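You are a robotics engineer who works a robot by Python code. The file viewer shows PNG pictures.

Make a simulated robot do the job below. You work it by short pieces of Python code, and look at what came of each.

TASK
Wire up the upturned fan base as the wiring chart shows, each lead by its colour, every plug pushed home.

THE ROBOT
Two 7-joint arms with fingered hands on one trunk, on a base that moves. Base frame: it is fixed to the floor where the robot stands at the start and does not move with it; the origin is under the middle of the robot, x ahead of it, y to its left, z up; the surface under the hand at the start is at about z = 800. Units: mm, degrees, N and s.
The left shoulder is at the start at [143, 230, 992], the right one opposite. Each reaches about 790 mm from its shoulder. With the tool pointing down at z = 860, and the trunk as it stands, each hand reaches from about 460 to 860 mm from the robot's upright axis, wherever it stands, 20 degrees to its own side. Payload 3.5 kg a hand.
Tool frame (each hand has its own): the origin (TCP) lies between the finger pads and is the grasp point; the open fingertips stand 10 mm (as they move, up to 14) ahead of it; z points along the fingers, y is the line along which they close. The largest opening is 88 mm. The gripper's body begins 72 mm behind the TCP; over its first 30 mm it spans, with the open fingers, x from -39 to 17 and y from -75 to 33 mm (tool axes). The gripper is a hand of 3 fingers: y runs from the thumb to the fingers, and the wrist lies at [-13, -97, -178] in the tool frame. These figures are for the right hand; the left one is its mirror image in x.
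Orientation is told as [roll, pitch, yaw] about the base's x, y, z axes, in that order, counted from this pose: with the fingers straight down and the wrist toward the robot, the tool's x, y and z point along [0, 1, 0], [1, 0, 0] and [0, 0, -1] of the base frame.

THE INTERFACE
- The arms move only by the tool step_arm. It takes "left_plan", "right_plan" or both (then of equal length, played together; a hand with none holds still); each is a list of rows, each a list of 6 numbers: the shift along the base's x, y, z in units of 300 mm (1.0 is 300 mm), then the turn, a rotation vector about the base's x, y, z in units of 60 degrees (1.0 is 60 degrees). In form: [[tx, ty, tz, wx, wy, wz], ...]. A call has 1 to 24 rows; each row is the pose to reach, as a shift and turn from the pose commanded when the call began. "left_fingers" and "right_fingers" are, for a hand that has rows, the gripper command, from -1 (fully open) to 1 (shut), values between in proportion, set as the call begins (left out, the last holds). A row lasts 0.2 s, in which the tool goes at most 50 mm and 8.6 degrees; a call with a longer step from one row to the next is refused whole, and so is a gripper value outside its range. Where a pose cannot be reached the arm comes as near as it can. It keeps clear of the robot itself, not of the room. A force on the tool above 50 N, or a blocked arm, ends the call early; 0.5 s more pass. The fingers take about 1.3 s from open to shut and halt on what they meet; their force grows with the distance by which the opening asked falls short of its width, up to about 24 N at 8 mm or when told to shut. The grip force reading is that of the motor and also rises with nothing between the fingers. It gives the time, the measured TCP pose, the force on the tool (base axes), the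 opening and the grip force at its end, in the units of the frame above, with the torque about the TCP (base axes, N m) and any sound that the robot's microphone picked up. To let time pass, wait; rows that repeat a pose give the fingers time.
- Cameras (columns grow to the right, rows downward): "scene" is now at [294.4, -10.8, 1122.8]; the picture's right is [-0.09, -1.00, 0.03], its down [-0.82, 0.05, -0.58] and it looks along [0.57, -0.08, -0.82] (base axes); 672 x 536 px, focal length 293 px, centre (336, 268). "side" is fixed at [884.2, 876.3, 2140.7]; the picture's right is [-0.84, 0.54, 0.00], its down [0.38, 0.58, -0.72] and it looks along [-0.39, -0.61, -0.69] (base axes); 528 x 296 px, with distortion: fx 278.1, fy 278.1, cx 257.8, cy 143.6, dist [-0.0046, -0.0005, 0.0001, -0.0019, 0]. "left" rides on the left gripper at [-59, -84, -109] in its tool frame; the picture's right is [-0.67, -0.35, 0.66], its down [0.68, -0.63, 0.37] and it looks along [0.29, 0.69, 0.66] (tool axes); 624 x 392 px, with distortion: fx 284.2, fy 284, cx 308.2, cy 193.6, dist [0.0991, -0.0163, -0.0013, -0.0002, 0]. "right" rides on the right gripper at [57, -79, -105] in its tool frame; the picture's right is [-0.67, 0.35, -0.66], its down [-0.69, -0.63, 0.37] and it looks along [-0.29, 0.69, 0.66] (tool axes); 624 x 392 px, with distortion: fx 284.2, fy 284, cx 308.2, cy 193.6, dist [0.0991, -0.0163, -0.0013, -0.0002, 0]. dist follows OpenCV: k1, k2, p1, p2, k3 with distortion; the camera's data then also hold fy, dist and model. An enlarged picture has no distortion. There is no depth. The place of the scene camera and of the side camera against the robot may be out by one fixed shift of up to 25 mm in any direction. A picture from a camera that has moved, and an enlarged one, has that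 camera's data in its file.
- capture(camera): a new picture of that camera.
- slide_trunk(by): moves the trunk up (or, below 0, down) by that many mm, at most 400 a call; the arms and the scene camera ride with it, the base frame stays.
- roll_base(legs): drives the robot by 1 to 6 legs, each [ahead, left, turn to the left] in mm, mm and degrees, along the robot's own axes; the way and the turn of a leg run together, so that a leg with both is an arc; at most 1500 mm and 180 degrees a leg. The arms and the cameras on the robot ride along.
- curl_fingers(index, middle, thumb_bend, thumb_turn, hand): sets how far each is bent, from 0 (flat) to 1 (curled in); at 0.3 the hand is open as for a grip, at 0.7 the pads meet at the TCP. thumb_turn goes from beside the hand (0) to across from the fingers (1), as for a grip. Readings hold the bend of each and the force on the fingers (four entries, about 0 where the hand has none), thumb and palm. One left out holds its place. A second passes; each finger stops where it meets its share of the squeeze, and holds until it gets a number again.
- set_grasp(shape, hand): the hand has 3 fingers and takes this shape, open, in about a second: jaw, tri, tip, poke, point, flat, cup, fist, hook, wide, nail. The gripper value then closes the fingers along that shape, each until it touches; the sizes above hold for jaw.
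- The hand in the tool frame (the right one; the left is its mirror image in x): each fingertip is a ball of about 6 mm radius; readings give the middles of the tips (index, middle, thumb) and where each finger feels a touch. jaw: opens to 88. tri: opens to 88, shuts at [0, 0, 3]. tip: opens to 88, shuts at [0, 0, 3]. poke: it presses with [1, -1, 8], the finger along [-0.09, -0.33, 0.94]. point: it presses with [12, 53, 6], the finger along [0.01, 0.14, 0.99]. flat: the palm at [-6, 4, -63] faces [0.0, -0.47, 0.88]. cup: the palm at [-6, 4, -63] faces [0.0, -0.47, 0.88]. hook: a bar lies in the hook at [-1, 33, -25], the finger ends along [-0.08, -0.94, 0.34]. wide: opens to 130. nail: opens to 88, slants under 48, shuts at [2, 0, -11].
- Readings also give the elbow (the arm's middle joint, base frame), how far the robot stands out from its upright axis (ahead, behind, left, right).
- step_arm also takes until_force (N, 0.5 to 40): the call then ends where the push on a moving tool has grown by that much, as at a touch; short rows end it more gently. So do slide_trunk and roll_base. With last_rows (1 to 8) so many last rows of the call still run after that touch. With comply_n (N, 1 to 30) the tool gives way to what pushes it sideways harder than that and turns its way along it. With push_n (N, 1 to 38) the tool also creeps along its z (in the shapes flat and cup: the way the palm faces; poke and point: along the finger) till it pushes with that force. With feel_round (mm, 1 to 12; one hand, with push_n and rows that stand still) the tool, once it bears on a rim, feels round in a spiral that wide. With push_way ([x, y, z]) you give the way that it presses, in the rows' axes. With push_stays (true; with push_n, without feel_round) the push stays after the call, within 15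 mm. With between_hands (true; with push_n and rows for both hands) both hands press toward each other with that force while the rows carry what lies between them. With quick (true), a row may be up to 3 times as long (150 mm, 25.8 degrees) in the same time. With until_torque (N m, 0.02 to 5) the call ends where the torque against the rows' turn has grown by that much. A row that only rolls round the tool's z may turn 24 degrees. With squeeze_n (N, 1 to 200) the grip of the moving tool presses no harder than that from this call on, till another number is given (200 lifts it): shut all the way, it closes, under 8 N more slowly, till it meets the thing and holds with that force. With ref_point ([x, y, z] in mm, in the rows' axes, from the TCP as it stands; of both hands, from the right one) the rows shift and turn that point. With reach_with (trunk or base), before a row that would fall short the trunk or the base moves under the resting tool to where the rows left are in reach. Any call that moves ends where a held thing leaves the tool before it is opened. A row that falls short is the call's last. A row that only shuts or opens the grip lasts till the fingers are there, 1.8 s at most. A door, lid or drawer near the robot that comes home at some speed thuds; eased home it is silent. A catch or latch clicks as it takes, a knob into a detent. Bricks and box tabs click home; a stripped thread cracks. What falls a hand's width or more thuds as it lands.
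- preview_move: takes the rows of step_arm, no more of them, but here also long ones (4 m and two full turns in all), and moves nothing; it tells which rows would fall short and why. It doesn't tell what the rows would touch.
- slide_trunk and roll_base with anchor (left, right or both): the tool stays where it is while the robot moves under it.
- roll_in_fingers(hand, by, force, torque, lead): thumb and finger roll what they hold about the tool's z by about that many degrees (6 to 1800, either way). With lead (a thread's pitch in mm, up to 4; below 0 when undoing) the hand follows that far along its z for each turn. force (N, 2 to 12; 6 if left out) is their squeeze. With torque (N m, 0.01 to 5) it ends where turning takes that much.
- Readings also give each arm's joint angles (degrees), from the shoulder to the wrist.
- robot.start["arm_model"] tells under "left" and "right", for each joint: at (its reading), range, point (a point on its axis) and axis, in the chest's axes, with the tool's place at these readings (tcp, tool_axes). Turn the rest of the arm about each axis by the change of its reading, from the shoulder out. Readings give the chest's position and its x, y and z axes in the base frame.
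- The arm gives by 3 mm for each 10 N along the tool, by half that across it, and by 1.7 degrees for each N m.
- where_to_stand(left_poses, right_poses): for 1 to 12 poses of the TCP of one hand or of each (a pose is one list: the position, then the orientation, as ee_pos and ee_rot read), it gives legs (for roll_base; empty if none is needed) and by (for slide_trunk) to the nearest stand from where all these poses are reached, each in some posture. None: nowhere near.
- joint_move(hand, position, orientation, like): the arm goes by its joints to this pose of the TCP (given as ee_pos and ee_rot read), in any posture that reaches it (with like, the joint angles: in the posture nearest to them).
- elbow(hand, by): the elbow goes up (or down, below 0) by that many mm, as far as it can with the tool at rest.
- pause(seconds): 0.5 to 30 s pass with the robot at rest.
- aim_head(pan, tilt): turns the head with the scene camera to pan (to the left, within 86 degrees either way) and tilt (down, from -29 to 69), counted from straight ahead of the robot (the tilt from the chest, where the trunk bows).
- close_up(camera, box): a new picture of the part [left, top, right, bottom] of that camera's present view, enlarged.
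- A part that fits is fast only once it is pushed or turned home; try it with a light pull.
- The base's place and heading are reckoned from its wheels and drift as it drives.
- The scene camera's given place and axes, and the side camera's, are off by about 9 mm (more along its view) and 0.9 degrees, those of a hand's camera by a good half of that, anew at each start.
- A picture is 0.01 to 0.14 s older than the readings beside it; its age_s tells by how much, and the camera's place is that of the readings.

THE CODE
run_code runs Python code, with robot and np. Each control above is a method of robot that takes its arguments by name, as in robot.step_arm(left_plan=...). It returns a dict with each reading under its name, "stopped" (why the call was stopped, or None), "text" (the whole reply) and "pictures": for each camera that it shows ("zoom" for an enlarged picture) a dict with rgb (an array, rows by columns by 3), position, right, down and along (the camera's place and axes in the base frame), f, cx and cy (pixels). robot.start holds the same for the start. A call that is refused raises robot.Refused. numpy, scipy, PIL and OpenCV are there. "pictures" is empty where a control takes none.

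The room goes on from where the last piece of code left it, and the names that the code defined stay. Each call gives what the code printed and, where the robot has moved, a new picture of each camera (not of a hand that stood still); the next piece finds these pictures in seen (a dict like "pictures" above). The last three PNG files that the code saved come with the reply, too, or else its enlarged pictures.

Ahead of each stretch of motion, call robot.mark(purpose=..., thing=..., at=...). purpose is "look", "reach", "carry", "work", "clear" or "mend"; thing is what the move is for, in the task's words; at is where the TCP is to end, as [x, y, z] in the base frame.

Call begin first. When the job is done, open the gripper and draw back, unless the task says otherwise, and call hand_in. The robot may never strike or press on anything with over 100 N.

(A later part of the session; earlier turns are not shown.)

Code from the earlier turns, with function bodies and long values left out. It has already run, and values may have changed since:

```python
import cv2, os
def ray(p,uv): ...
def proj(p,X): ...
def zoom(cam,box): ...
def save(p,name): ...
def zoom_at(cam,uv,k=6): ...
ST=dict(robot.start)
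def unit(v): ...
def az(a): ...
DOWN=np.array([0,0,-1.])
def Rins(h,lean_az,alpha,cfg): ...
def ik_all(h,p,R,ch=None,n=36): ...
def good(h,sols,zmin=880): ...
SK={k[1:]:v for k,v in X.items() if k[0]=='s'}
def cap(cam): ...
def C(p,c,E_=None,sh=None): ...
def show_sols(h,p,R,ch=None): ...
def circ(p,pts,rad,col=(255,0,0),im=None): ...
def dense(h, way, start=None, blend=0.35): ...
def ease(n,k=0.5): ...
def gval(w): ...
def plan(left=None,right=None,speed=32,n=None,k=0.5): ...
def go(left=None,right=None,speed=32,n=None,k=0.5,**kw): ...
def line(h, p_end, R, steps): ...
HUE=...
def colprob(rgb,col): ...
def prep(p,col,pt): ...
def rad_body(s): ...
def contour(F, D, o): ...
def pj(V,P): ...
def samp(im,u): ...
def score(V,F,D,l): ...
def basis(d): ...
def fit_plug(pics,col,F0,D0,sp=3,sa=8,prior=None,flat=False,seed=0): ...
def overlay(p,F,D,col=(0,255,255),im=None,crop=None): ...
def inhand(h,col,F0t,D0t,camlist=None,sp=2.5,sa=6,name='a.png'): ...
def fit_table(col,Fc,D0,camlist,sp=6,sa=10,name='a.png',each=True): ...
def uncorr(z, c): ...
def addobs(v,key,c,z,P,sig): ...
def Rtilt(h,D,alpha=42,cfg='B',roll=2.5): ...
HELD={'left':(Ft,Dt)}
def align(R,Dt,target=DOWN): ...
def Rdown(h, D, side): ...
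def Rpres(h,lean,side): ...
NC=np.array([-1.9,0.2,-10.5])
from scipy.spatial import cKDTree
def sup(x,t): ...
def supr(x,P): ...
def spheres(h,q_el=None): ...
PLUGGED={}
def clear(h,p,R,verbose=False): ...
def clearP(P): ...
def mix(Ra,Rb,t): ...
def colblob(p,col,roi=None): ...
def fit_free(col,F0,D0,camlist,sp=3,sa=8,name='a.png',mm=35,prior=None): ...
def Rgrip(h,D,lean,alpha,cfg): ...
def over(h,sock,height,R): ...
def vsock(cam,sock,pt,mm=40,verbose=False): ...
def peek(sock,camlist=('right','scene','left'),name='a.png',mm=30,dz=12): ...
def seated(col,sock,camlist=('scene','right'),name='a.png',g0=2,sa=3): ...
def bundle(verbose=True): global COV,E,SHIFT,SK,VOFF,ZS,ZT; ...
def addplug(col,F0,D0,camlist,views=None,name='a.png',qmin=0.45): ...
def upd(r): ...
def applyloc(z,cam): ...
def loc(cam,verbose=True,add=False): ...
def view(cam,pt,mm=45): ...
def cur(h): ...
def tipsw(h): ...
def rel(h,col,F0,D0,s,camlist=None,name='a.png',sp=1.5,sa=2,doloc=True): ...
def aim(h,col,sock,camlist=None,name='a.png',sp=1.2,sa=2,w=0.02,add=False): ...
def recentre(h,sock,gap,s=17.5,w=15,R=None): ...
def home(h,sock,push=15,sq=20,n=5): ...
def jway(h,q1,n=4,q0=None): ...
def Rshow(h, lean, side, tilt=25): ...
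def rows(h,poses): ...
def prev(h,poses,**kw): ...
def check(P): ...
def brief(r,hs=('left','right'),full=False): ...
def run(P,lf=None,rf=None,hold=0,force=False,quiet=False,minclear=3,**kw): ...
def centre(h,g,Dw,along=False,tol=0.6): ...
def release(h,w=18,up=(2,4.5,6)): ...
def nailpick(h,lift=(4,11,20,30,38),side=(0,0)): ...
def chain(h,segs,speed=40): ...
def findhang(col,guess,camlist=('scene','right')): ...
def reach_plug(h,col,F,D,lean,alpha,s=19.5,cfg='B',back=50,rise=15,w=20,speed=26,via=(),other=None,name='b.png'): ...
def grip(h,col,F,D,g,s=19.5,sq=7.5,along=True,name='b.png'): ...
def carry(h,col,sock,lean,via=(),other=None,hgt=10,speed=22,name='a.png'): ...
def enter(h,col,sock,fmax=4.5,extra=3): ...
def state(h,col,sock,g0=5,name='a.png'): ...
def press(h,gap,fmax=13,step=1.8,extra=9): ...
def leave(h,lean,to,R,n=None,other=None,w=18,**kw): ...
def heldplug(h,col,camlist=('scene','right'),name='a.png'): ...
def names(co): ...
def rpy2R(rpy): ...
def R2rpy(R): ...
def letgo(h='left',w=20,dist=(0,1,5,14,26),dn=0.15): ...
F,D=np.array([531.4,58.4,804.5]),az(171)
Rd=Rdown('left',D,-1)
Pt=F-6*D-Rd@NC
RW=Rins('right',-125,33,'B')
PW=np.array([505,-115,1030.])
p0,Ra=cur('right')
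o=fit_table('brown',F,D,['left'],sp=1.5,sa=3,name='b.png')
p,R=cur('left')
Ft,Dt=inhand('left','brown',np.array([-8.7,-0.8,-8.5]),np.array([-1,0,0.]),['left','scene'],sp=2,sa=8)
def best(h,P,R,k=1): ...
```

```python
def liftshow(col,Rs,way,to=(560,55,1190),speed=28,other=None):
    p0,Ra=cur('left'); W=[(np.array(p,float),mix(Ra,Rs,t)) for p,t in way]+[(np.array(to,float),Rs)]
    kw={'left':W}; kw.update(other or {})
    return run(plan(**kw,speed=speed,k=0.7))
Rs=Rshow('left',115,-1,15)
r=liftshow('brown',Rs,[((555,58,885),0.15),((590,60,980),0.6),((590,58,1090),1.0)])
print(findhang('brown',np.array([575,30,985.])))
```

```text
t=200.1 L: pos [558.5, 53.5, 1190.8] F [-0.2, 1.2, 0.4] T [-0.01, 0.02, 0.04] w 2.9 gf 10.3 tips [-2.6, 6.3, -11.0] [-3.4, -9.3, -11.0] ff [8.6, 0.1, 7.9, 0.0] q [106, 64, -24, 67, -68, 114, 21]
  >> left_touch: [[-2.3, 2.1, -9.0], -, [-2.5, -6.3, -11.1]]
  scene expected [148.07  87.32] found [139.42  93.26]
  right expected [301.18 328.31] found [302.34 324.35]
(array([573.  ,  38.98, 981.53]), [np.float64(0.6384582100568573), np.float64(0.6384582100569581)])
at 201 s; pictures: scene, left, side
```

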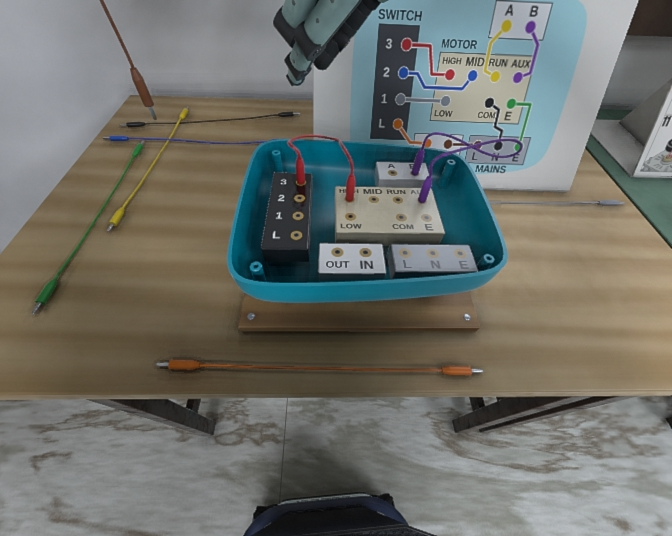

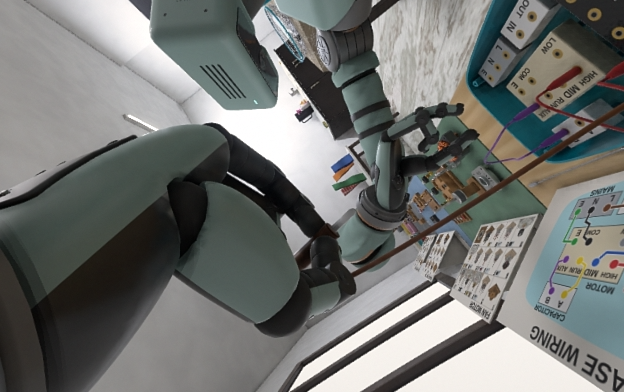

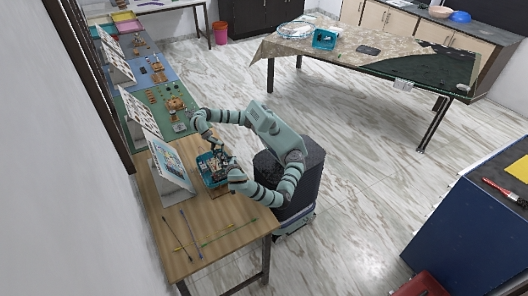

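```python
for c in('scene','right'): loc(c)
F,D=fit_free('brown',np.array([573,39,969.]),DOWN,['scene','right','left'],sp=4,sa=6)
```

```text
loc scene 12 sockets: shift [-0.02  0.03 -0.05] turn [-0.   -0.    0.01]
 loc right 7 sockets: shift [ 0.39 -0.05 -0.06] turn [-0.   -0.02 -0.01]
brown front [576.37  36.29 969.39] dir [-0.03  0.01 -1.  ] tilt 2.1 [0.85, 0.71]
at 201 s; pictures: a.png
```

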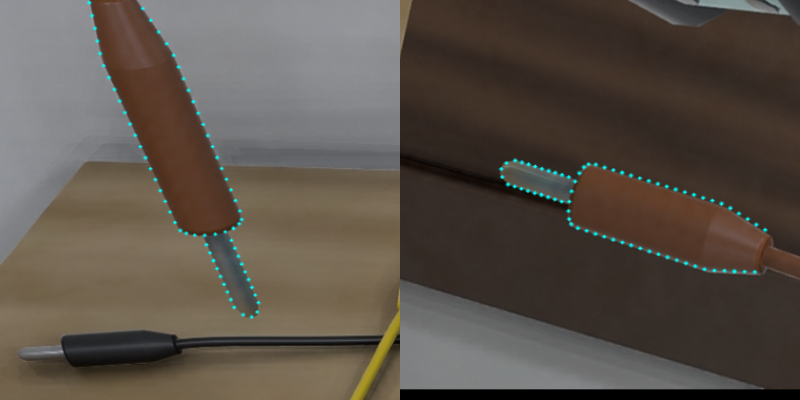

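```python
F,D,g=reach_plug('right','brown',F,D,-125,33)
```

```text
t=203.8 R: pos [575.4, 35.7, 992.8] F [0.0, -0.3, -0.3] T [-0.01, 0.04, 0.01] w 19.3 gf 0.2 tips [-0.3, 16.8, 3.4] [0.4, -15.2, 4.0] ff [0.1, 0.0, 0.0, 0.0] q [122, 25, -60, 55, -79, 92, 57]
  >> left_touch: [[-1.1, 0.6, -8.9], -, [-1.5, -6.0, -10.2]]
 loc right no sockets
 loc scene 14 sockets: shift [-0.08  0.15  0.04] turn [-0.01  0.01  0.02]
grip point in tool [ 0.2  -2.64  4.31] dir [ 0.55 -0.01  0.84] q [0.52, 0.72] world front [578.24  36.14 969.48] dir [-0.02  0.01 -1.  ]
at 204 s; pictures: scene, right, side, b.png
```

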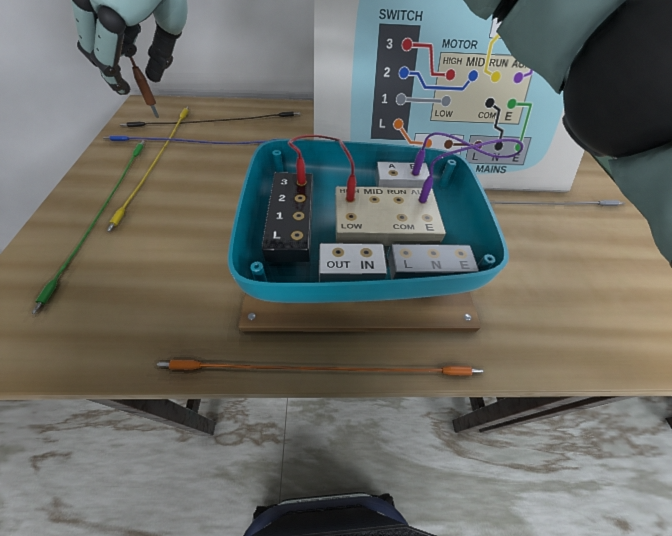

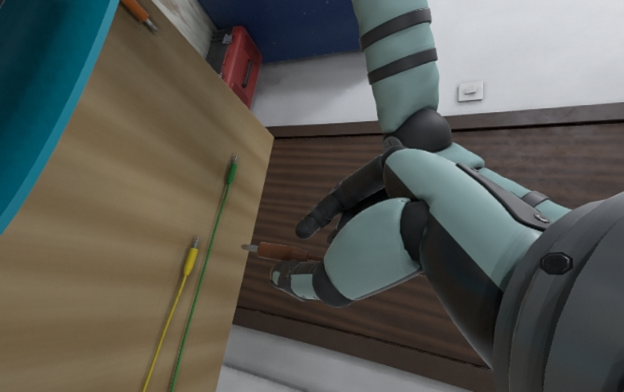

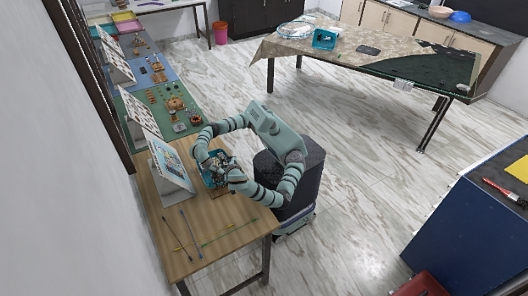

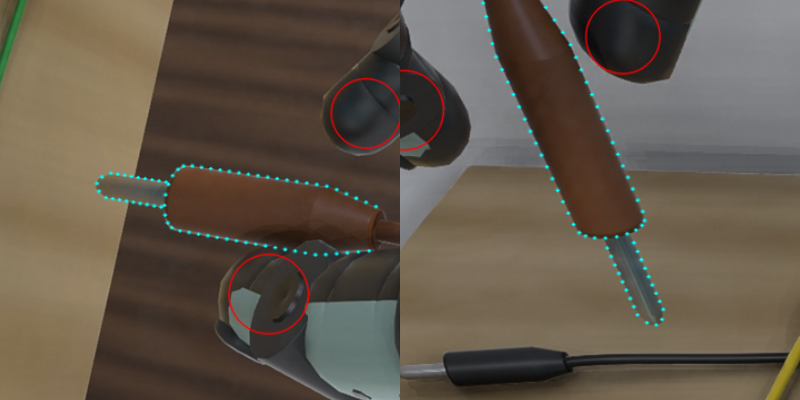

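```python
F,D,g=grip('right','brown',F,D,g)
```

```text
t=206.2 R: pos [576.4, 36.2, 992.2] F [0.2, -0.5, 0.2] T [-0.03, 0.0, -0.08] w 5.9 gf 7.3 tips [1.3, 8.3, 4.0] [-0.4, -7.9, 2.1] ff [6.6, 0.1, 6.6, 0.0] q [123, 25, -60, 54, -79, 92, 57]
  >> left_touch: [[-2.5, 1.9, -7.6], -, [-1.9, -5.8, -10.0]] | right_mean force: [0.08, -0.1, 0.04] | right_touch: [[1.0, 4.7, 3.3], -, [-0.5, -3.7, 3.3]]
 loc right no sockets
 loc scene 14 sockets: shift [-0.05  0.06  0.02] turn [-0.01  0.01  0.01]
grip point in tool [ 0.55 -0.78  4.61] dir [ 0.56 -0.07  0.83] q [0.52, 0.69] world front [578.46  36.71 968.52] dir [ 0.02 -0.04 -1.  ]
axis at z=2.9: [-0.59 -0.63  2.9 ] s = 21.6
at 206 s; pictures: scene, right, side, b.png
```

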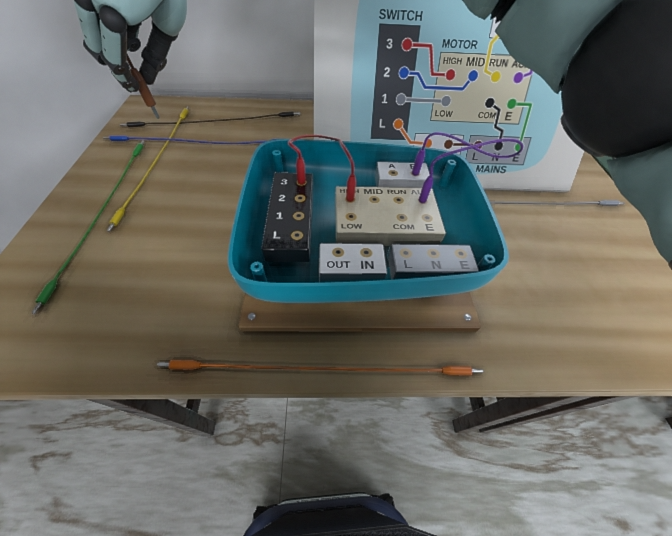

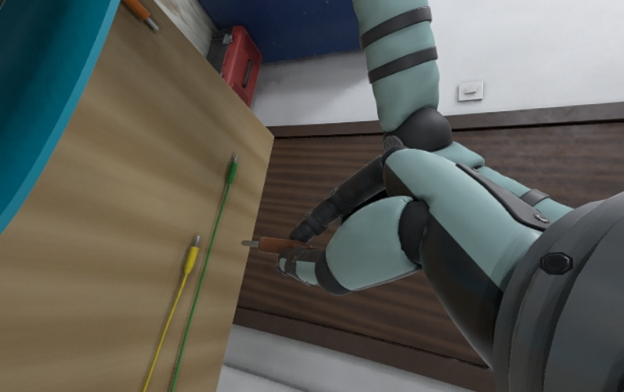

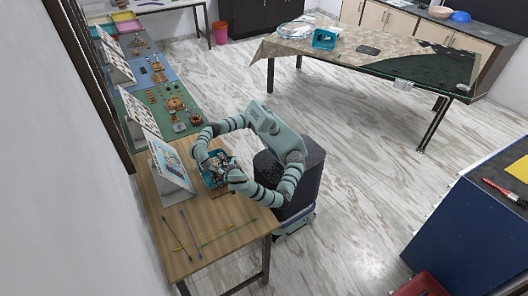

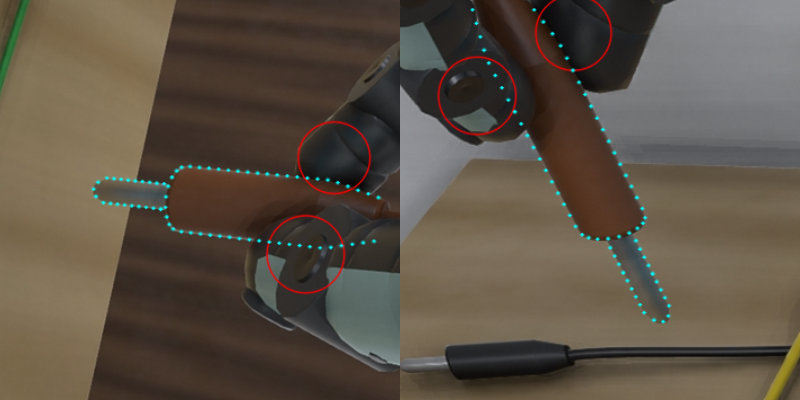

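```python
T,Dd=carry('right','brown','IN',-115,via=[(510,-35,1002),(455,-130,992)],other={'left':[((530,15,1100),Rs),((500,-45,1015),Rs)]},speed=24)
```

```text
t=209.7 L: pos [499.1, -45.1, 1015.6] F [0.2, 0.2, 0.8] T [-0.02, -0.02, 0.02] w 3.2 gf 9.9 tips [-2.6, 6.3, -11.0] [-2.3, -9.1, -12.2] ff [7.0, 0.0, 7.1, 0.0] q [74, 60, -17, 110, -65, 77, 37]
 R: pos [443.6, -160.4, 946.9] F [-0.5, 0.4, 0.3] T [-0.03, 0.03, -0.03] w 5.7 gf 7.6 tips [1.3, 8.3, 4.0] [0.3, -8.3, 2.6] ff [6.7, 0.0, 6.8, 0.0] q [97, 64, -46, 111, -68, 89, 61]
  >> left_touch: [[-1.9, 1.7, -9.3], -, [-2.0, -6.2, -10.0]] | right_touch: [[1.0, 4.4, 3.2], -, [0.3, -4.2, 3.2]]
 loc right 9 sockets: shift [ 0.34 -0.49  0.91] turn [-0.01  0.01  0.02]
 loc scene 9 sockets: shift [-0.01  0.    0.02] turn [-0.    0.01  0.02]
tip - socket [-2.01 -0.52  9.64] dir [-0.04  0.01 -1.  ] tilt 2.2 q [0.65, 0.42] in hand [13.28 -0.13 19.93] [ 0.56 -0.04  0.83]
at 210 s; pictures: scene, right, left, side, a.png
```

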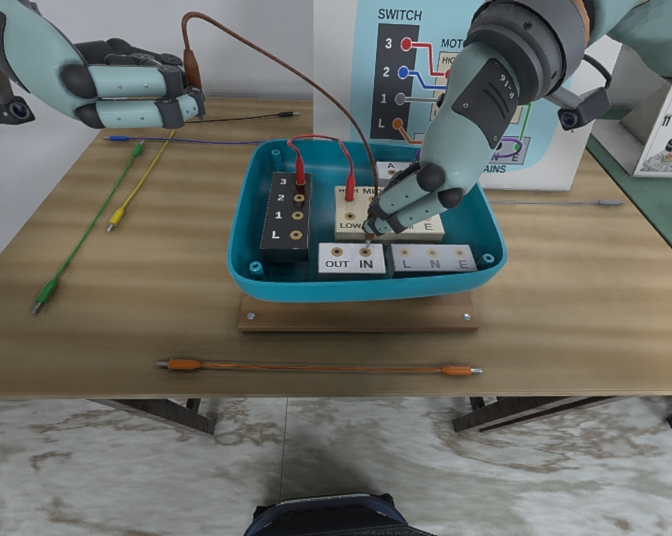

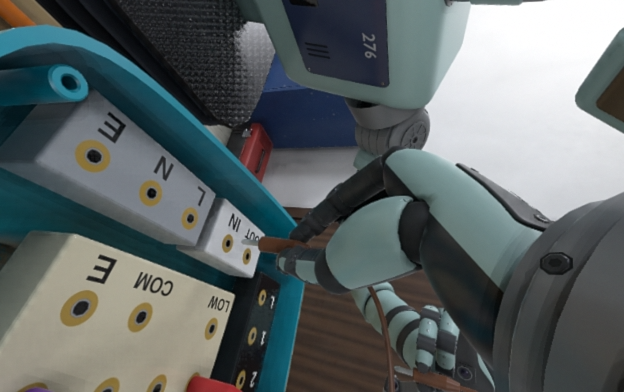

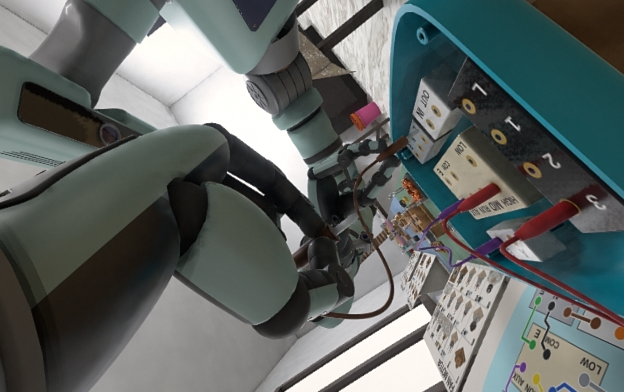

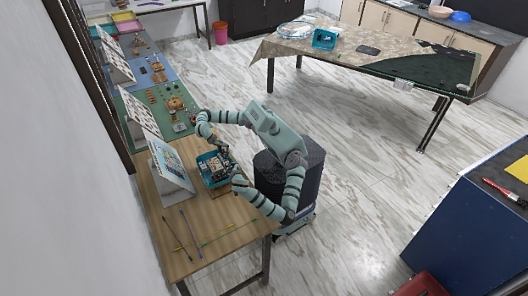

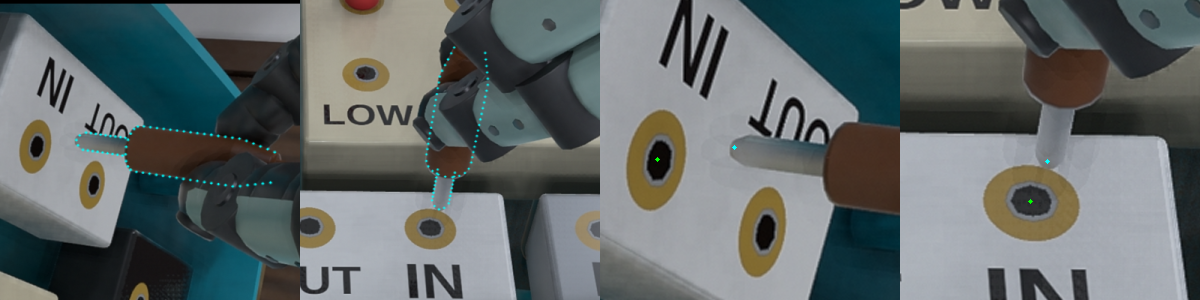

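```python
r=enter('right','brown','IN'); Fs,Ds,g,s_=state('right','brown','IN')
```

```text
t=212.5 R: pos [444.7, -161.5, 928.9] F [0.7, -0.6, 1.8] T [0.01, -0.03, -0.01] w 5.6 gf 7.4 tips [1.4, 8.9, 2.4] [1.5, -8.3, 2.7] ff [6.8, 0.0, 7.1, 0.1] q [95, 64, -46, 113, -70, 87, 60]
  >> left_touch: [[-1.7, 1.4, -9.2], -, [-1.9, -5.6, -9.6]] | right_touch: [[0.7, 7.1, 2.8], -, [0.2, -3.6, 2.5]] | stopped in row 12 (right hand): the force on the tool changed by as much as was asked; the commanded pose now 
IN gap 5.6 side [0.01 0.19] tilt 0.9 | axis in pinch [0.51 1.63] s 20.6 [0.5, 0.2]
at 213 s; pictures: scene, right, side, a.png
```

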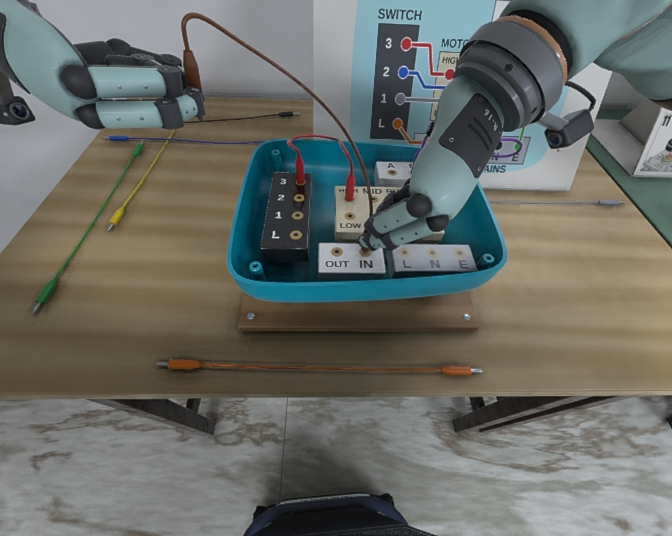

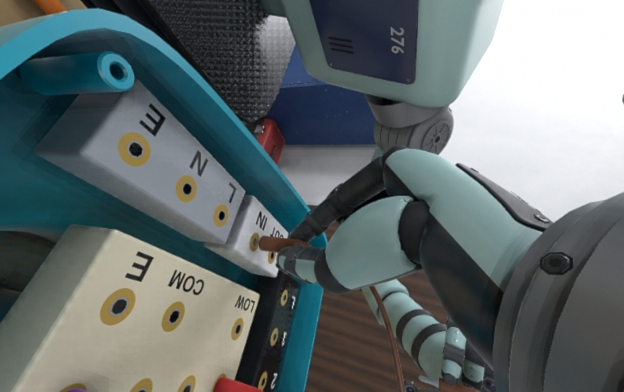

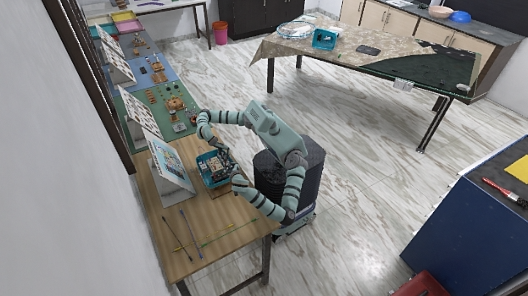

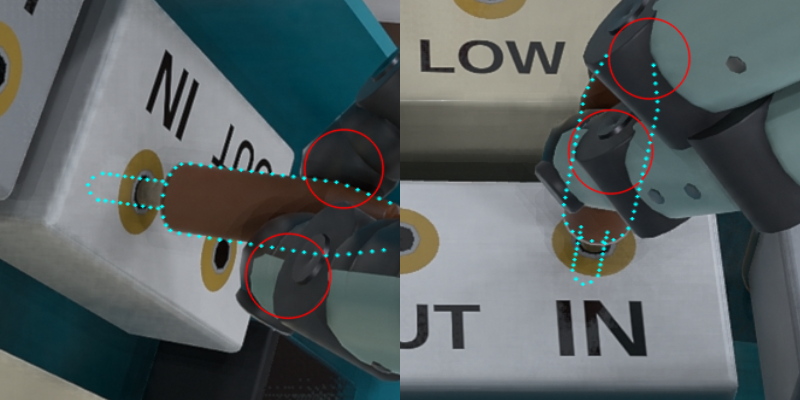

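```python
r=press('right',5.6); Fs,Ds,g,s_=state('right','brown','IN',1)
```

```text
t=214.5 R: pos [443.2, -161.7, 918.0] F [1.4, -0.4, 10.2] T [0.05, 0.01, -0.01] w 5.6 gf 7.9 tips [1.4, 8.9, 2.4] [-1.2, -7.1, 2.1] ff [7.1, 0.0, 8.5, 0.0] q [94, 65, -47, 114, -71, 86, 60]
  >> left_touch: [[-2.0, 2.0, -9.0], -, [-2.1, -6.1, -9.9]] | right_touch: [[0.5, 5.4, 2.8], -, [-0.7, -2.2, 2.6]] | heard: snap
IN gap 0.3 side [-0.02  0.12] tilt 0.5 | axis in pinch [-0.59  1.11] s 15.2 [0.48, 0.09]
at 215 s; pictures: scene, right, side, a.png
```

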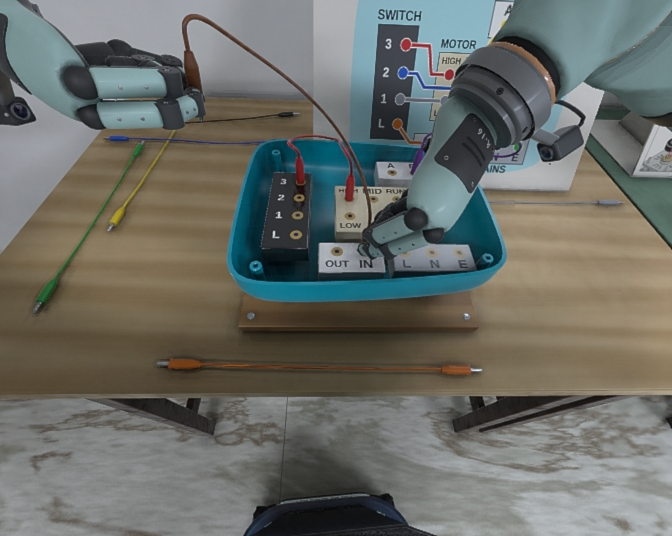

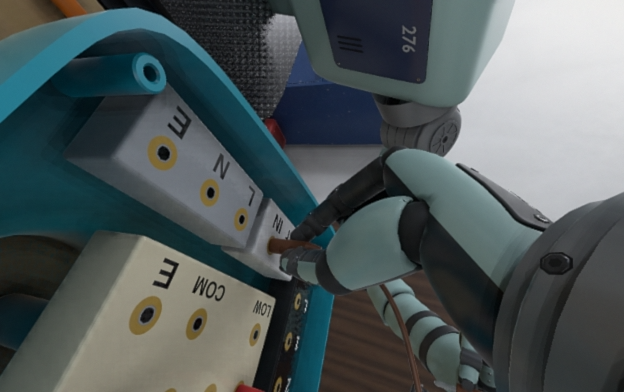

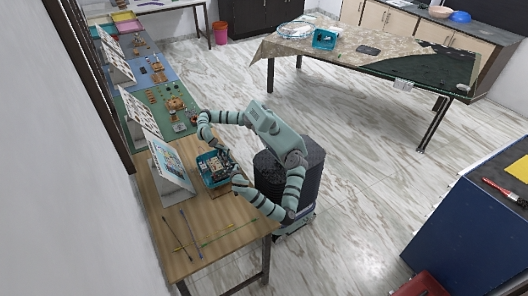

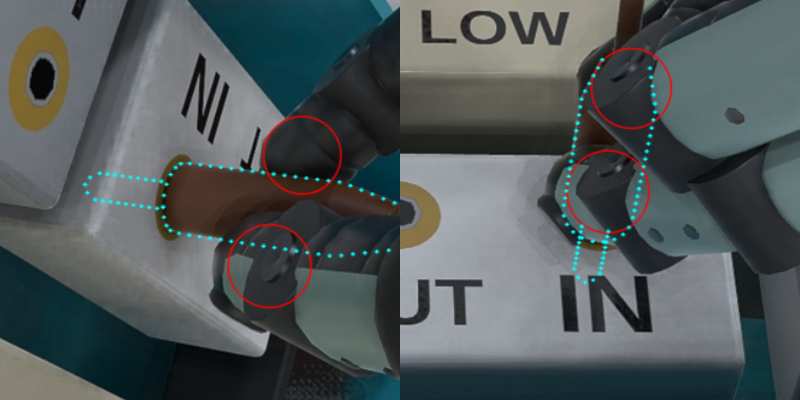

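```python
PLUGGED['IN']='brown'
print(ST['left_fingertips'],ST['right_fingertips'],[ (k,ST[k]) for k in ST if 'bend' in k or 'curl' in k])
F2,D2=heldplug('left','brown',('scene','left'))
zs=[view(c,F2+[0,10,15],75) for c in('scene','right')]
pl,Rl=cur('left')
ims=[cv2.resize(circ(z,tipsw('left'),5.5),(640,int(640*z['rgb'].shape[0]/z['rgb'].shape[1]))) for z in zs if z is not None]
save(np.vstack(ims),'b.png')
```

```text
[[-2.6, 6.3, -11.0], [7.5, -1.5, -49.4], [-2.3, -9.1, -12.2]] [[1.4, 8.9, 2.4], [-7.9, -1.3, -49.6], [-1.2, -7.1, 2.1]] [('left_bend', [0.75, 1.0, 0.5, 1.0]), ('right_bend', [0.67, 1.0, 0.68, 1.0])]
brown front [ 497.95  -35.66 1008.66] dir [-0.07  0.13 -0.99] tilt 8.6 [0.39, 0.27]
in left [-8.75 -4.68 -5.6 ] [-0.99  0.01  0.11]
at 215 s; pictures: a.png, b.png
```

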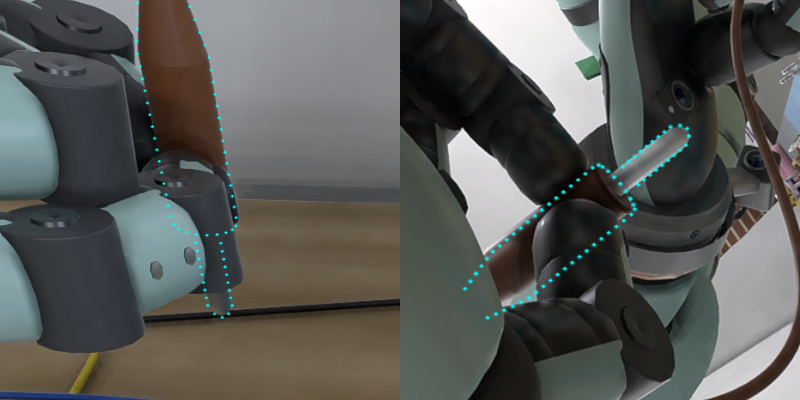

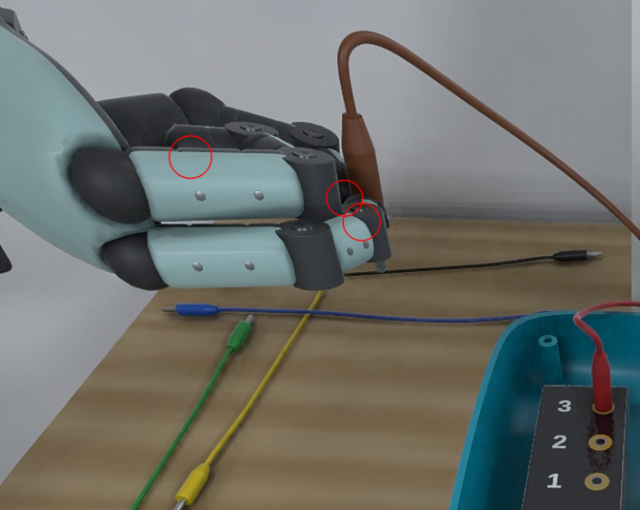

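```python
z=zs[0]; k_=z['rgb'].shape[1]/640
def onplane(z,uv,p,n):
    o,d=ray(z,np.array(uv,float)); return o+d*((p-o)@n)/(d@n)
for nm,uv,xs in(('mid PIP',(302,154),(14,17)),('mid DIP',(248,130),(13,15)),('idx PIP',(297,229),(1,3)),('idx DIP',(352,208),(2,4)),('thumb IP',(313,131),(5,8))):
    print(nm,[np.round(Rl.T@(onplane(z,np.array(uv)*k_,pl+Rl[:,0]*x,Rl[:,0])-pl),1) for x in xs])
for lean in(75,85,95):
    Rs2=Rshow('left',lean,-1,22); print(lean,best('left',[500,-45,1015],Rs2),clear('left',[500,-45,1015],Rs2))
    Dn=Rs2@HELD['left'][1]; Fn=np.array([500,-45,1015])+Rs2@HELD['left'][0]
    for lr in(lean-180,lean-190):
        for al in(20,30):
            Rg=Rgrip('right',Dn,lr,al,'B'); print('   ',lr,al,best('right',Fn-20*Dn,Rg),clear('right',Fn-20*Dn,Rg))
```

```text
mid PIP [array([ 14. ,   7.7, -24.4]), array([ 17. ,  16.8, -25.7])]
mid DIP [array([ 13. ,  -8.6, -34.5]), array([ 15. ,  -2.2, -35.1])]
idx PIP [array([  1. ,  22.2, -30. ]), array([  3. ,  26.9, -30.6])]
idx DIP [array([  2. ,   8.8, -13.6]), array([  4. ,  14. , -14.6])]
thumb IP [array([  5. , -40.2, -13.8]), array([  8. , -30.4, -15.3])]
75 [([124, 59, -90, 73, -46, 131, -37], 33)] (107.1, 'rim', 'thumb')
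    -105 20 [([114, 35, -46, 73, -86, 112, 42], 52)] (111.8, 'plugs', 'thumb')
    -105 30 [([109, 40, -44, 80, -78, 100, 43], 61)] (106.0, 'plugs', 'thumb')
    -115 20 [([112, 39, -45, 80, -83, 101, 58], 58)] (109.8, 'plugs', 'thumb')
    -115 30 [([107, 43, -44, 88, -77, 89, 58], 56)] (102.9, 'plugs', 'cam')
85 [([110, 64, -70, 82, -45, 113, -15], 51)] (109.0, 'rim', 'thumb')
    -95 20 [([123, 36, -61, 64, -74, 117, 24], 47)] (112.9, 'plugs', 'thumb')
    -95 30 [([118, 40, -60, 71, -65, 106, 24], 52)] (106.7, 'plugs', 'thumb')
    -105 20 [([113, 35, -46, 71, -84, 113, 42], 51)] (110.1, 'plugs', 'thumb')
    -105 30 [([109, 39, -44, 79, -77, 100, 43], 61)] (104.3, 'plugs', 'thumb')
95 [([95, 65, -47, 91, -51, 100, 5], 53)] (111.1, 'rim', 'thumb')
    -85 20 [([131, 33, -76, 55, -69, 129, 2], 35)] (114.7, 'plugs', 'thumb')
    -85 30 [([127, 38, -75, 61, -58, 117, 3], 43)] (108.3, 'plugs', 'thumb')
    -95 20 [([122, 35, -60, 62, -74, 119, 24], 45)] (111.2, 'plugs', 'thumb')
    -95 30 [([118, 40, -60, 70, -64, 107, 24], 52)] (105.1, 'plugs', 'thumb')
at 215 s; pictures: none, as the robot has not moved
```

```python
Rs2=Rshow('left',85,-1,20); PL=np.array([505,-45,1012.])
Dn=Rs2@HELD['left'][1]; Fn=PL+Rs2@HELD['left'][0]; Rg=Rgrip('right',Dn,-100,24,'B'); Pg=Fn-20*Dn
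robot.mark(purpose='clear',thing='brown lead',at=[float(v) for v in Pg+az(-100)*55+[0,0,40]])
release('right',18); HELD.pop('right',None); p0,Ra=cur('right')
robot.mark(purpose='reach',thing='brown lead',at=[float(v) for v in Pg])
r=run(plan(right=[(p0+az(-115)*20+[0,0,24],Ra),((452,-180,1015),mix(Ra,Rg,0.5)),(Pg+az(-100)*55+[0,0,38],Rg)],left=[(PL,Rs2)],speed=24,k=0.8),rf=gval(17))
seated('brown','IN',('scene',),g0=0.5,name='b.png')
F2,D2=heldplug('left','brown',('scene','right','left'))
```

```text
t=218.0 L: pos [505.3, -44.5, 1011.7] F [0.1, 0.7, -0.5] T [0.01, 0.03, 0.01] w 3.2 gf 9.7 tips [-2.1, 5.0, -10.9] [-2.3, -9.1, -12.2] ff [7.4, 0.0, 7.3, 0.0] q [92, 52, -33, 82, -68, 121, 0]
 R: pos [499.7, -97.5, 1063.9] F [-0.2, -0.3, 0.4] T [-0.02, -0.02, -0.01] w 17.2 gf 0.0 tips [0.1, 13.8, 4.4] [-0.1, -14.6, 1.7] ff [0.0, 0.0, 0.0, 0.0] q [120, 45, -53, 73, -73, 116, 34]
  >> left_touch: [[-2.2, 2.0, -8.4], -, [-2.8, -5.9, -8.7]]
IN front - socket [0.17 0.1  0.26] dir [ 0.05 -0.02 -1.  ] tilt 2.9 [0.4]
brown front [ 509.09  -35.93 1005.92] dir [ 0.03  0.19 -0.98] tilt 11.0 [0.59, 0.52, 0.23]
in left [-8.31 -4.45 -6.78] [-0.99 -0.02  0.16]
at 218 s; pictures: scene, right, left, side, b.png, a.png
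```

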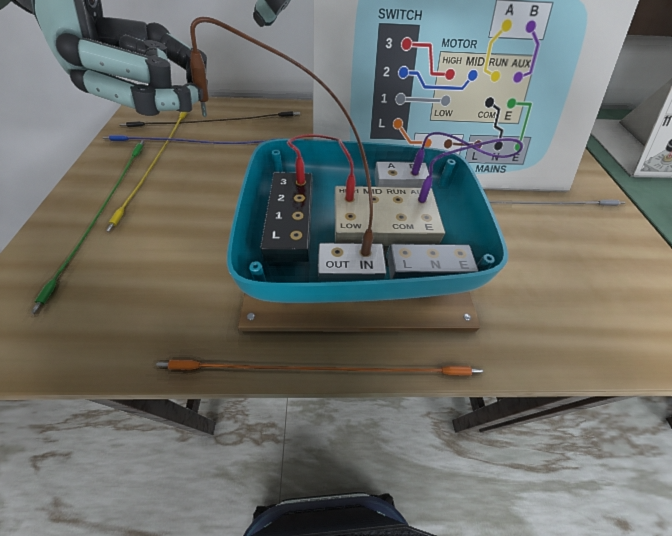

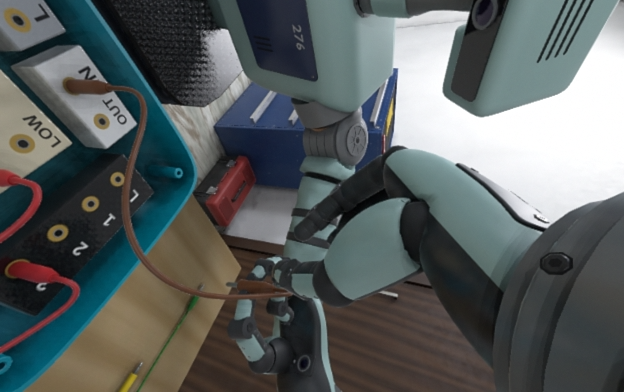

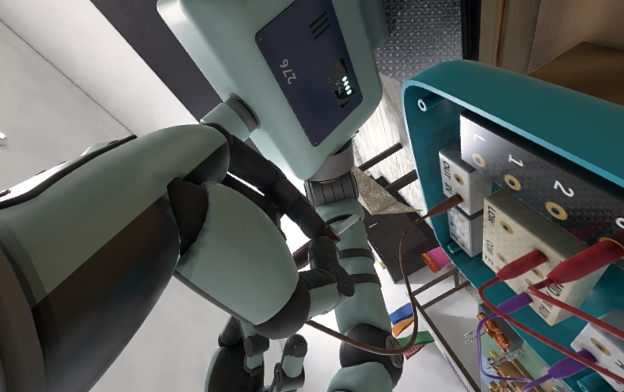

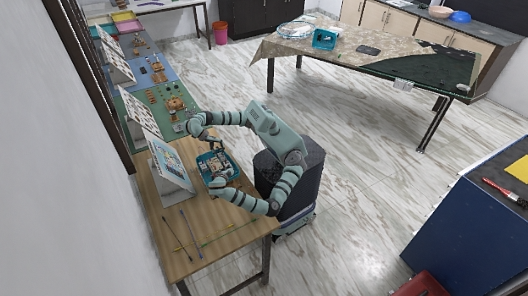

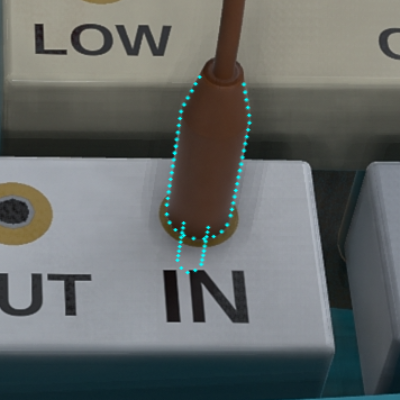

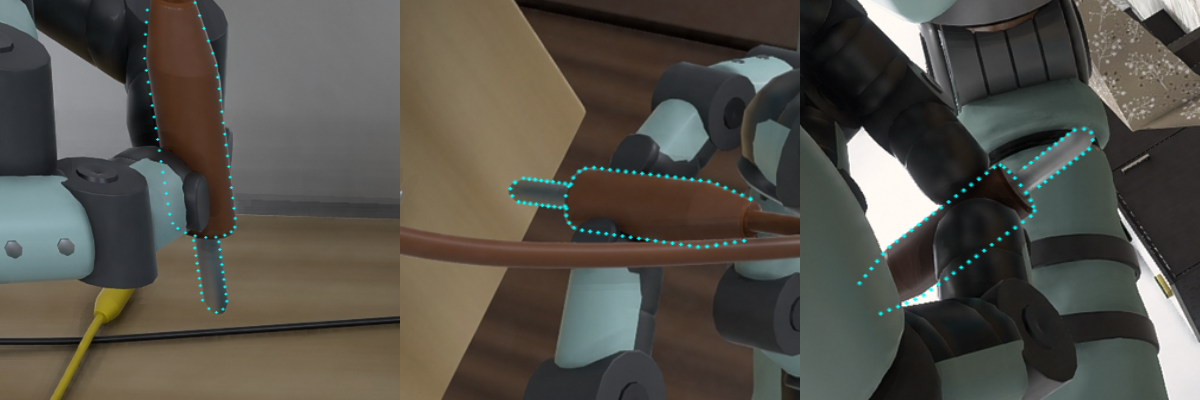

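```python
def cordpts(c1,uv1,c2,poly2,dr=(100,500)):
    p1=applyloc(C(cap(c1),c1),c1); p2=applyloc(C(cap(c2),c2),c2); poly2=np.array(poly2,float)
    dn=np.vstack([a+(b-a)*np.linspace(0,1,30)[:,None] for a,b in zip(poly2[:-1],poly2[1:])]); T_=cKDTree(dn); out=[]
    for u in uv1:
        o,d=ray(p1,np.array(u,float)); Pp=o+d*np.arange(*dr,0.5)[:,None]; ok=(Pp-p2['position'])@p2['along']>20; Pp=Pp[ok]; e=T_.query(proj(p2,Pp))[0]; out.append((np.round(Pp[e.argmin()]),round(e.min(),1)))
    return out
for q_ in cordpts('scene',[(205,19),(230,32),(260,46),(290,63),(320,88),(345,125),(368,180)],'right',[(110,88),(135,100),(143,120),(135,150),(127,200),(135,245),(160,275),(200,293),(240,297),(280,294),(310,290)],(150,300)): print(q_)
```

```text
(array([ 511.,  -52., 1051.]), np.float64(0.3))
(array([ 519.,  -64., 1042.]), np.float64(0.5))
(array([ 529.,  -81., 1032.]), np.float64(0.6))
(array([ 536., -100., 1019.]), np.float64(0.5))
(array([ 533., -123., 1003.]), np.float64(0.5))
(array([ 509., -142.,  985.]), np.float64(0.4))
(array([ 462., -156.,  967.]), np.float64(0.3))
at 218 s; pictures: none, as the robot has not moved
```

```python
F2,D2,g=reach_plug('right','brown',F2,D2,-100,26,s=20.5,back=12,rise=33,w=17,speed=18)
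```

```text
t=219.3 R: pos [509.0, -40.5, 1027.5] F [-0.9, -1.1, 2.3] T [-0.01, 0.06, 0.03] w 17.2 gf 0.1 tips [0.1, 13.8, 4.4] [-0.1, -14.6, 1.7] ff [0.0, 0.0, 0.0, 0.1] q [120, 36, -55, 69, -75, 111, 34]
  >> left_touch: [[-0.4, 4.0, -8.6], -, [-1.6, -6.4, -8.4]] | right_touch: [[2.1, 16.1, 10.6], -, -]
 loc right 3 sockets: shift [ 0.29 -0.21  0.07] turn [-0.01  0.   -0.01]
 loc scene 10 sockets: shift [-0.03  0.01 -0.06] turn [-0.  0.  0.]
grip point in tool [-0.13  0.97  2.63] dir [ 0.47 -0.01  0.88] q [0.37, 0.48] world front [ 509.2   -35.58 1005.33] dir [ 0.03  0.16 -0.99]
at 219 s; pictures: scene, right, side, b.png
```

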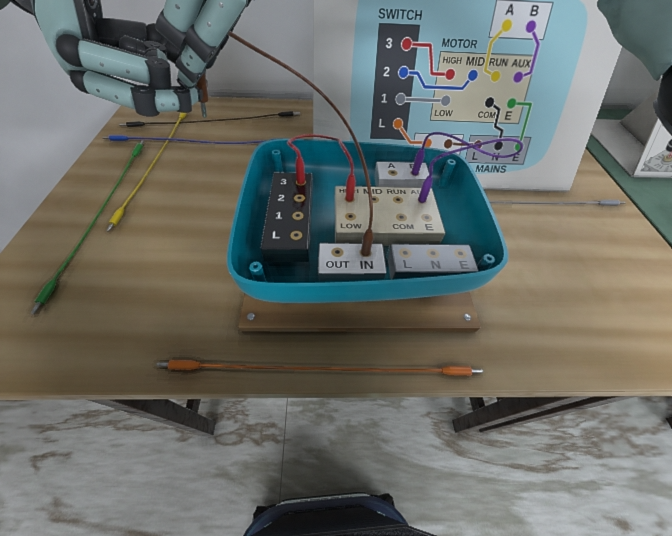

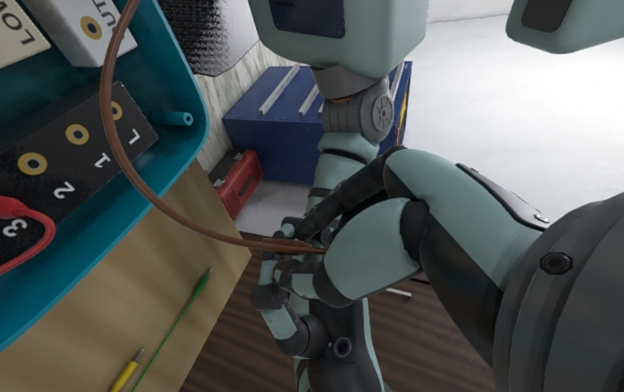

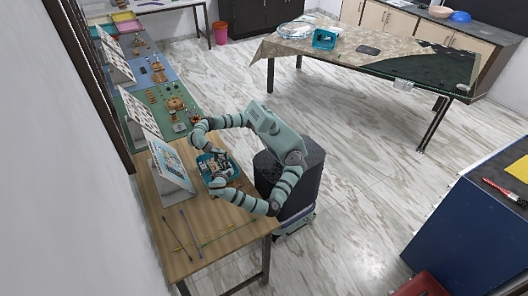

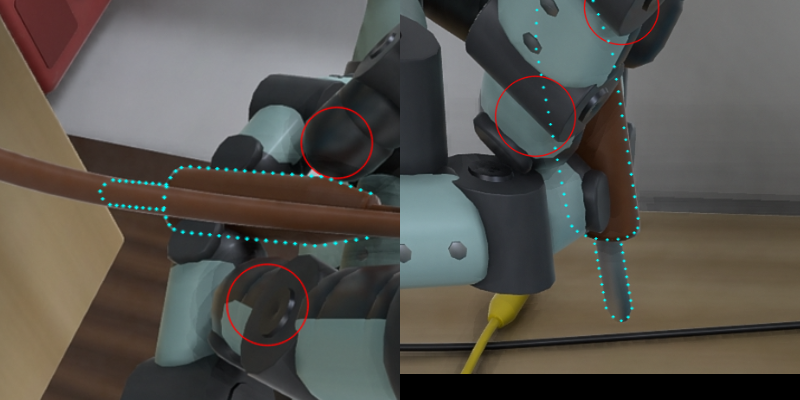

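```python
p0,Ra=cur('right'); Pg=F2-D2*21.5-Ra@np.array([0.4,0,2.9])
r=run({'right':[(Pg,Ra)]*2},quiet=True)
r=run({'right':[cur('right')]},rf=1,squeeze_n=7.5)
F2,D2,g=rel('right','brown',F2,D2,21.5,name='b.png',sp=1.5,sa=5); p,R=cur('right'); HELD['right']=(R.T@(F2-p),R.T@D2); print(HELD)
```

```text
t=221.1 R: pos [508.1, -41.0, 1027.7] F [0.6, 0.1, 1.3] T [-0.03, 0.04, 0.01] w 16.7 gf 0.2 tips [0.1, 13.8, 4.4] [-0.1, -14.6, 1.7] ff [0.1, 0.0, 0.0, 0.0] q [120, 37, -55, 70, -75, 110, 35]
  >> right_touch: [[2.1, 16.5, 9.6], -, -] | stopped in row 2 (left hand): the held thing left the tool; the commanded pose is now the measured one
t=222.3 R: pos [508.2, -41.0, 1027.6] F [0.5, -0.7, 1.5] T [-0.02, 0.01, -0.02] w 3.3 gf 0.1 tips [0.8, 4.4, 2.7] [-0.3, -9.6, 2.9] ff [0.0, 0.0, 0.0, 0.1] q [120, 37, -55, 70, -75, 110, 35]
  >> right_mean force: [-0.81, -0.29, 0.58] | right_touch: [-, -, [-1.4, -12.1, 10.1]] | stopped in row 1 (left hand): the held thing left the tool; the commanded pose is now the measured one
 loc right 4 sockets: shift [ 0.17 -1.54 -1.47] turn [-0.04 -0.02  0.02]
 loc scene 11 sockets: shift [-0.07  0.09 -0.  ] turn [-0.   -0.    0.01]
grip point in tool [0.45 0.6  0.76] dir [0.41 0.03 0.91] q [0.14, 0.03] world front [ 507.72  -37.43 1004.22] dir [-0.    0.23 -0.97]
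{'left': (array([-8.31, -4.45, -6.78]), array([-0.99, -0.02,  0.16])), 'right': (array([ 9.26,  1.32, 20.36]), array([0.41, 0.03, 0.91]))}
at 226 s; pictures: scene, right, left, side, b.png
```

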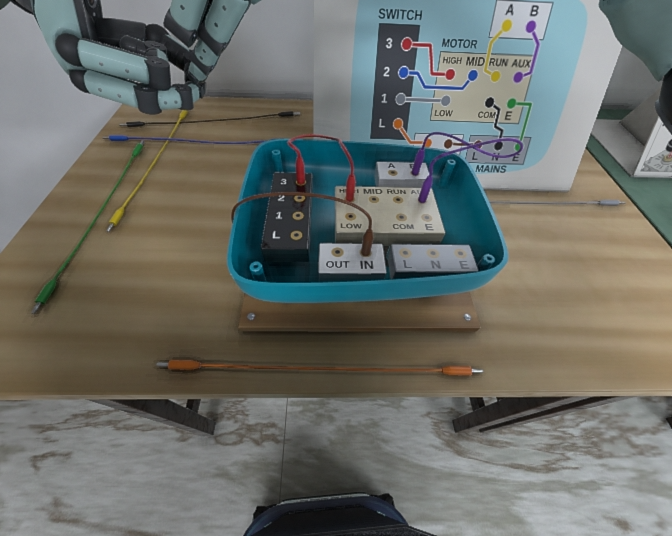

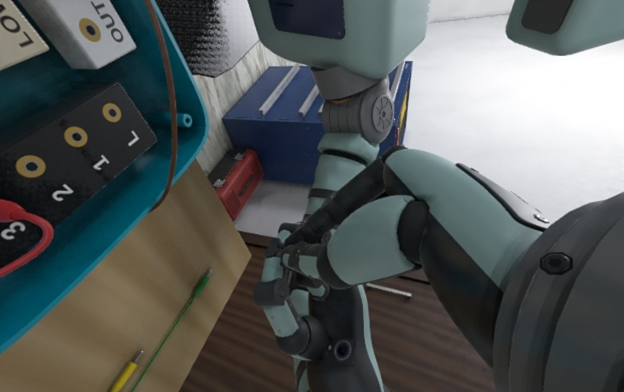

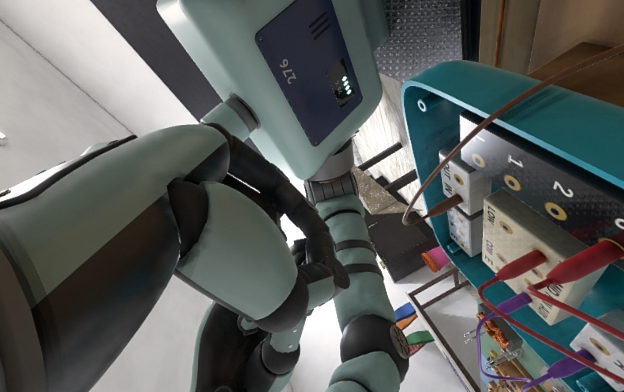

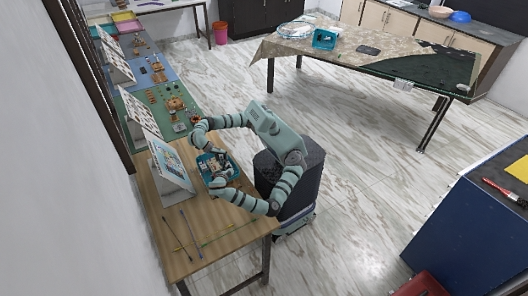

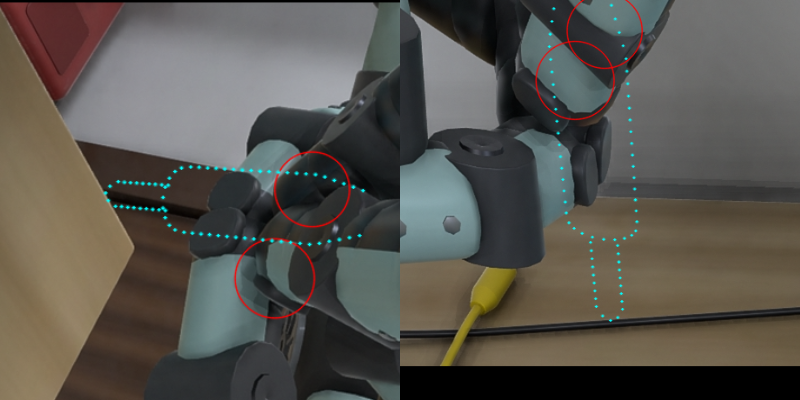

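```python
HELD.clear()
_run0=run
def run(*a,**k):
    r=_run0(*a,**k)
    if r['stopped'] and 'left the tool' in str(r['stopped']): raise RuntimeError('held thing left the tool')
    return r
ps=C(cap('side'),'side'); u=proj(ps,[475,-35,830])[0]; print(u)
z1=zoom_at('side',u,6); z2=zoom('scene',[170,160,400,343]); z3=zoom('left',[400,0,624,230])
save(z1,'a.png'); save(z2,'b.png'); save(z3,'c.png')
brief(ST)
```

```text
[232.14 186.87]
t=222.3 L: pos [505.3, -44.1, 1011.6] F [-0.4, 0.8, -0.4] T [-0.02, 0.01, 0.03] w 0.0 gf 9.7 tips [-4.7, 1.7, -11.6] [-2.0, -5.7, -11.6] ff [0.0, 0.0, 0.0, 0.1] q [92, 52, -33, 82, -68, 121, 0]
 R: pos [508.2, -41.0, 1027.6] F [0.5, -0.7, 1.5] T [-0.02, 0.01, -0.02] w 3.3 gf 0.1 tips [0.8, 4.4, 2.7] [-0.3, -9.6, 2.9] ff [0.0, 0.0, 0.0, 0.1] q [120, 37, -55, 70, -75, 110, 35]
  >> left_mean force: [-0.25, 0.84, -0.18] | right_mean force: [-0.81, -0.29, 0.58] | right_touch: [-, -, [-1.4, -12.1, 10.1]] | stopped in row 1 (left hand): the held thing left the tool; the commanded pose is now the measured one
at 226 s; pictures: a.png, b.png, c.png
```

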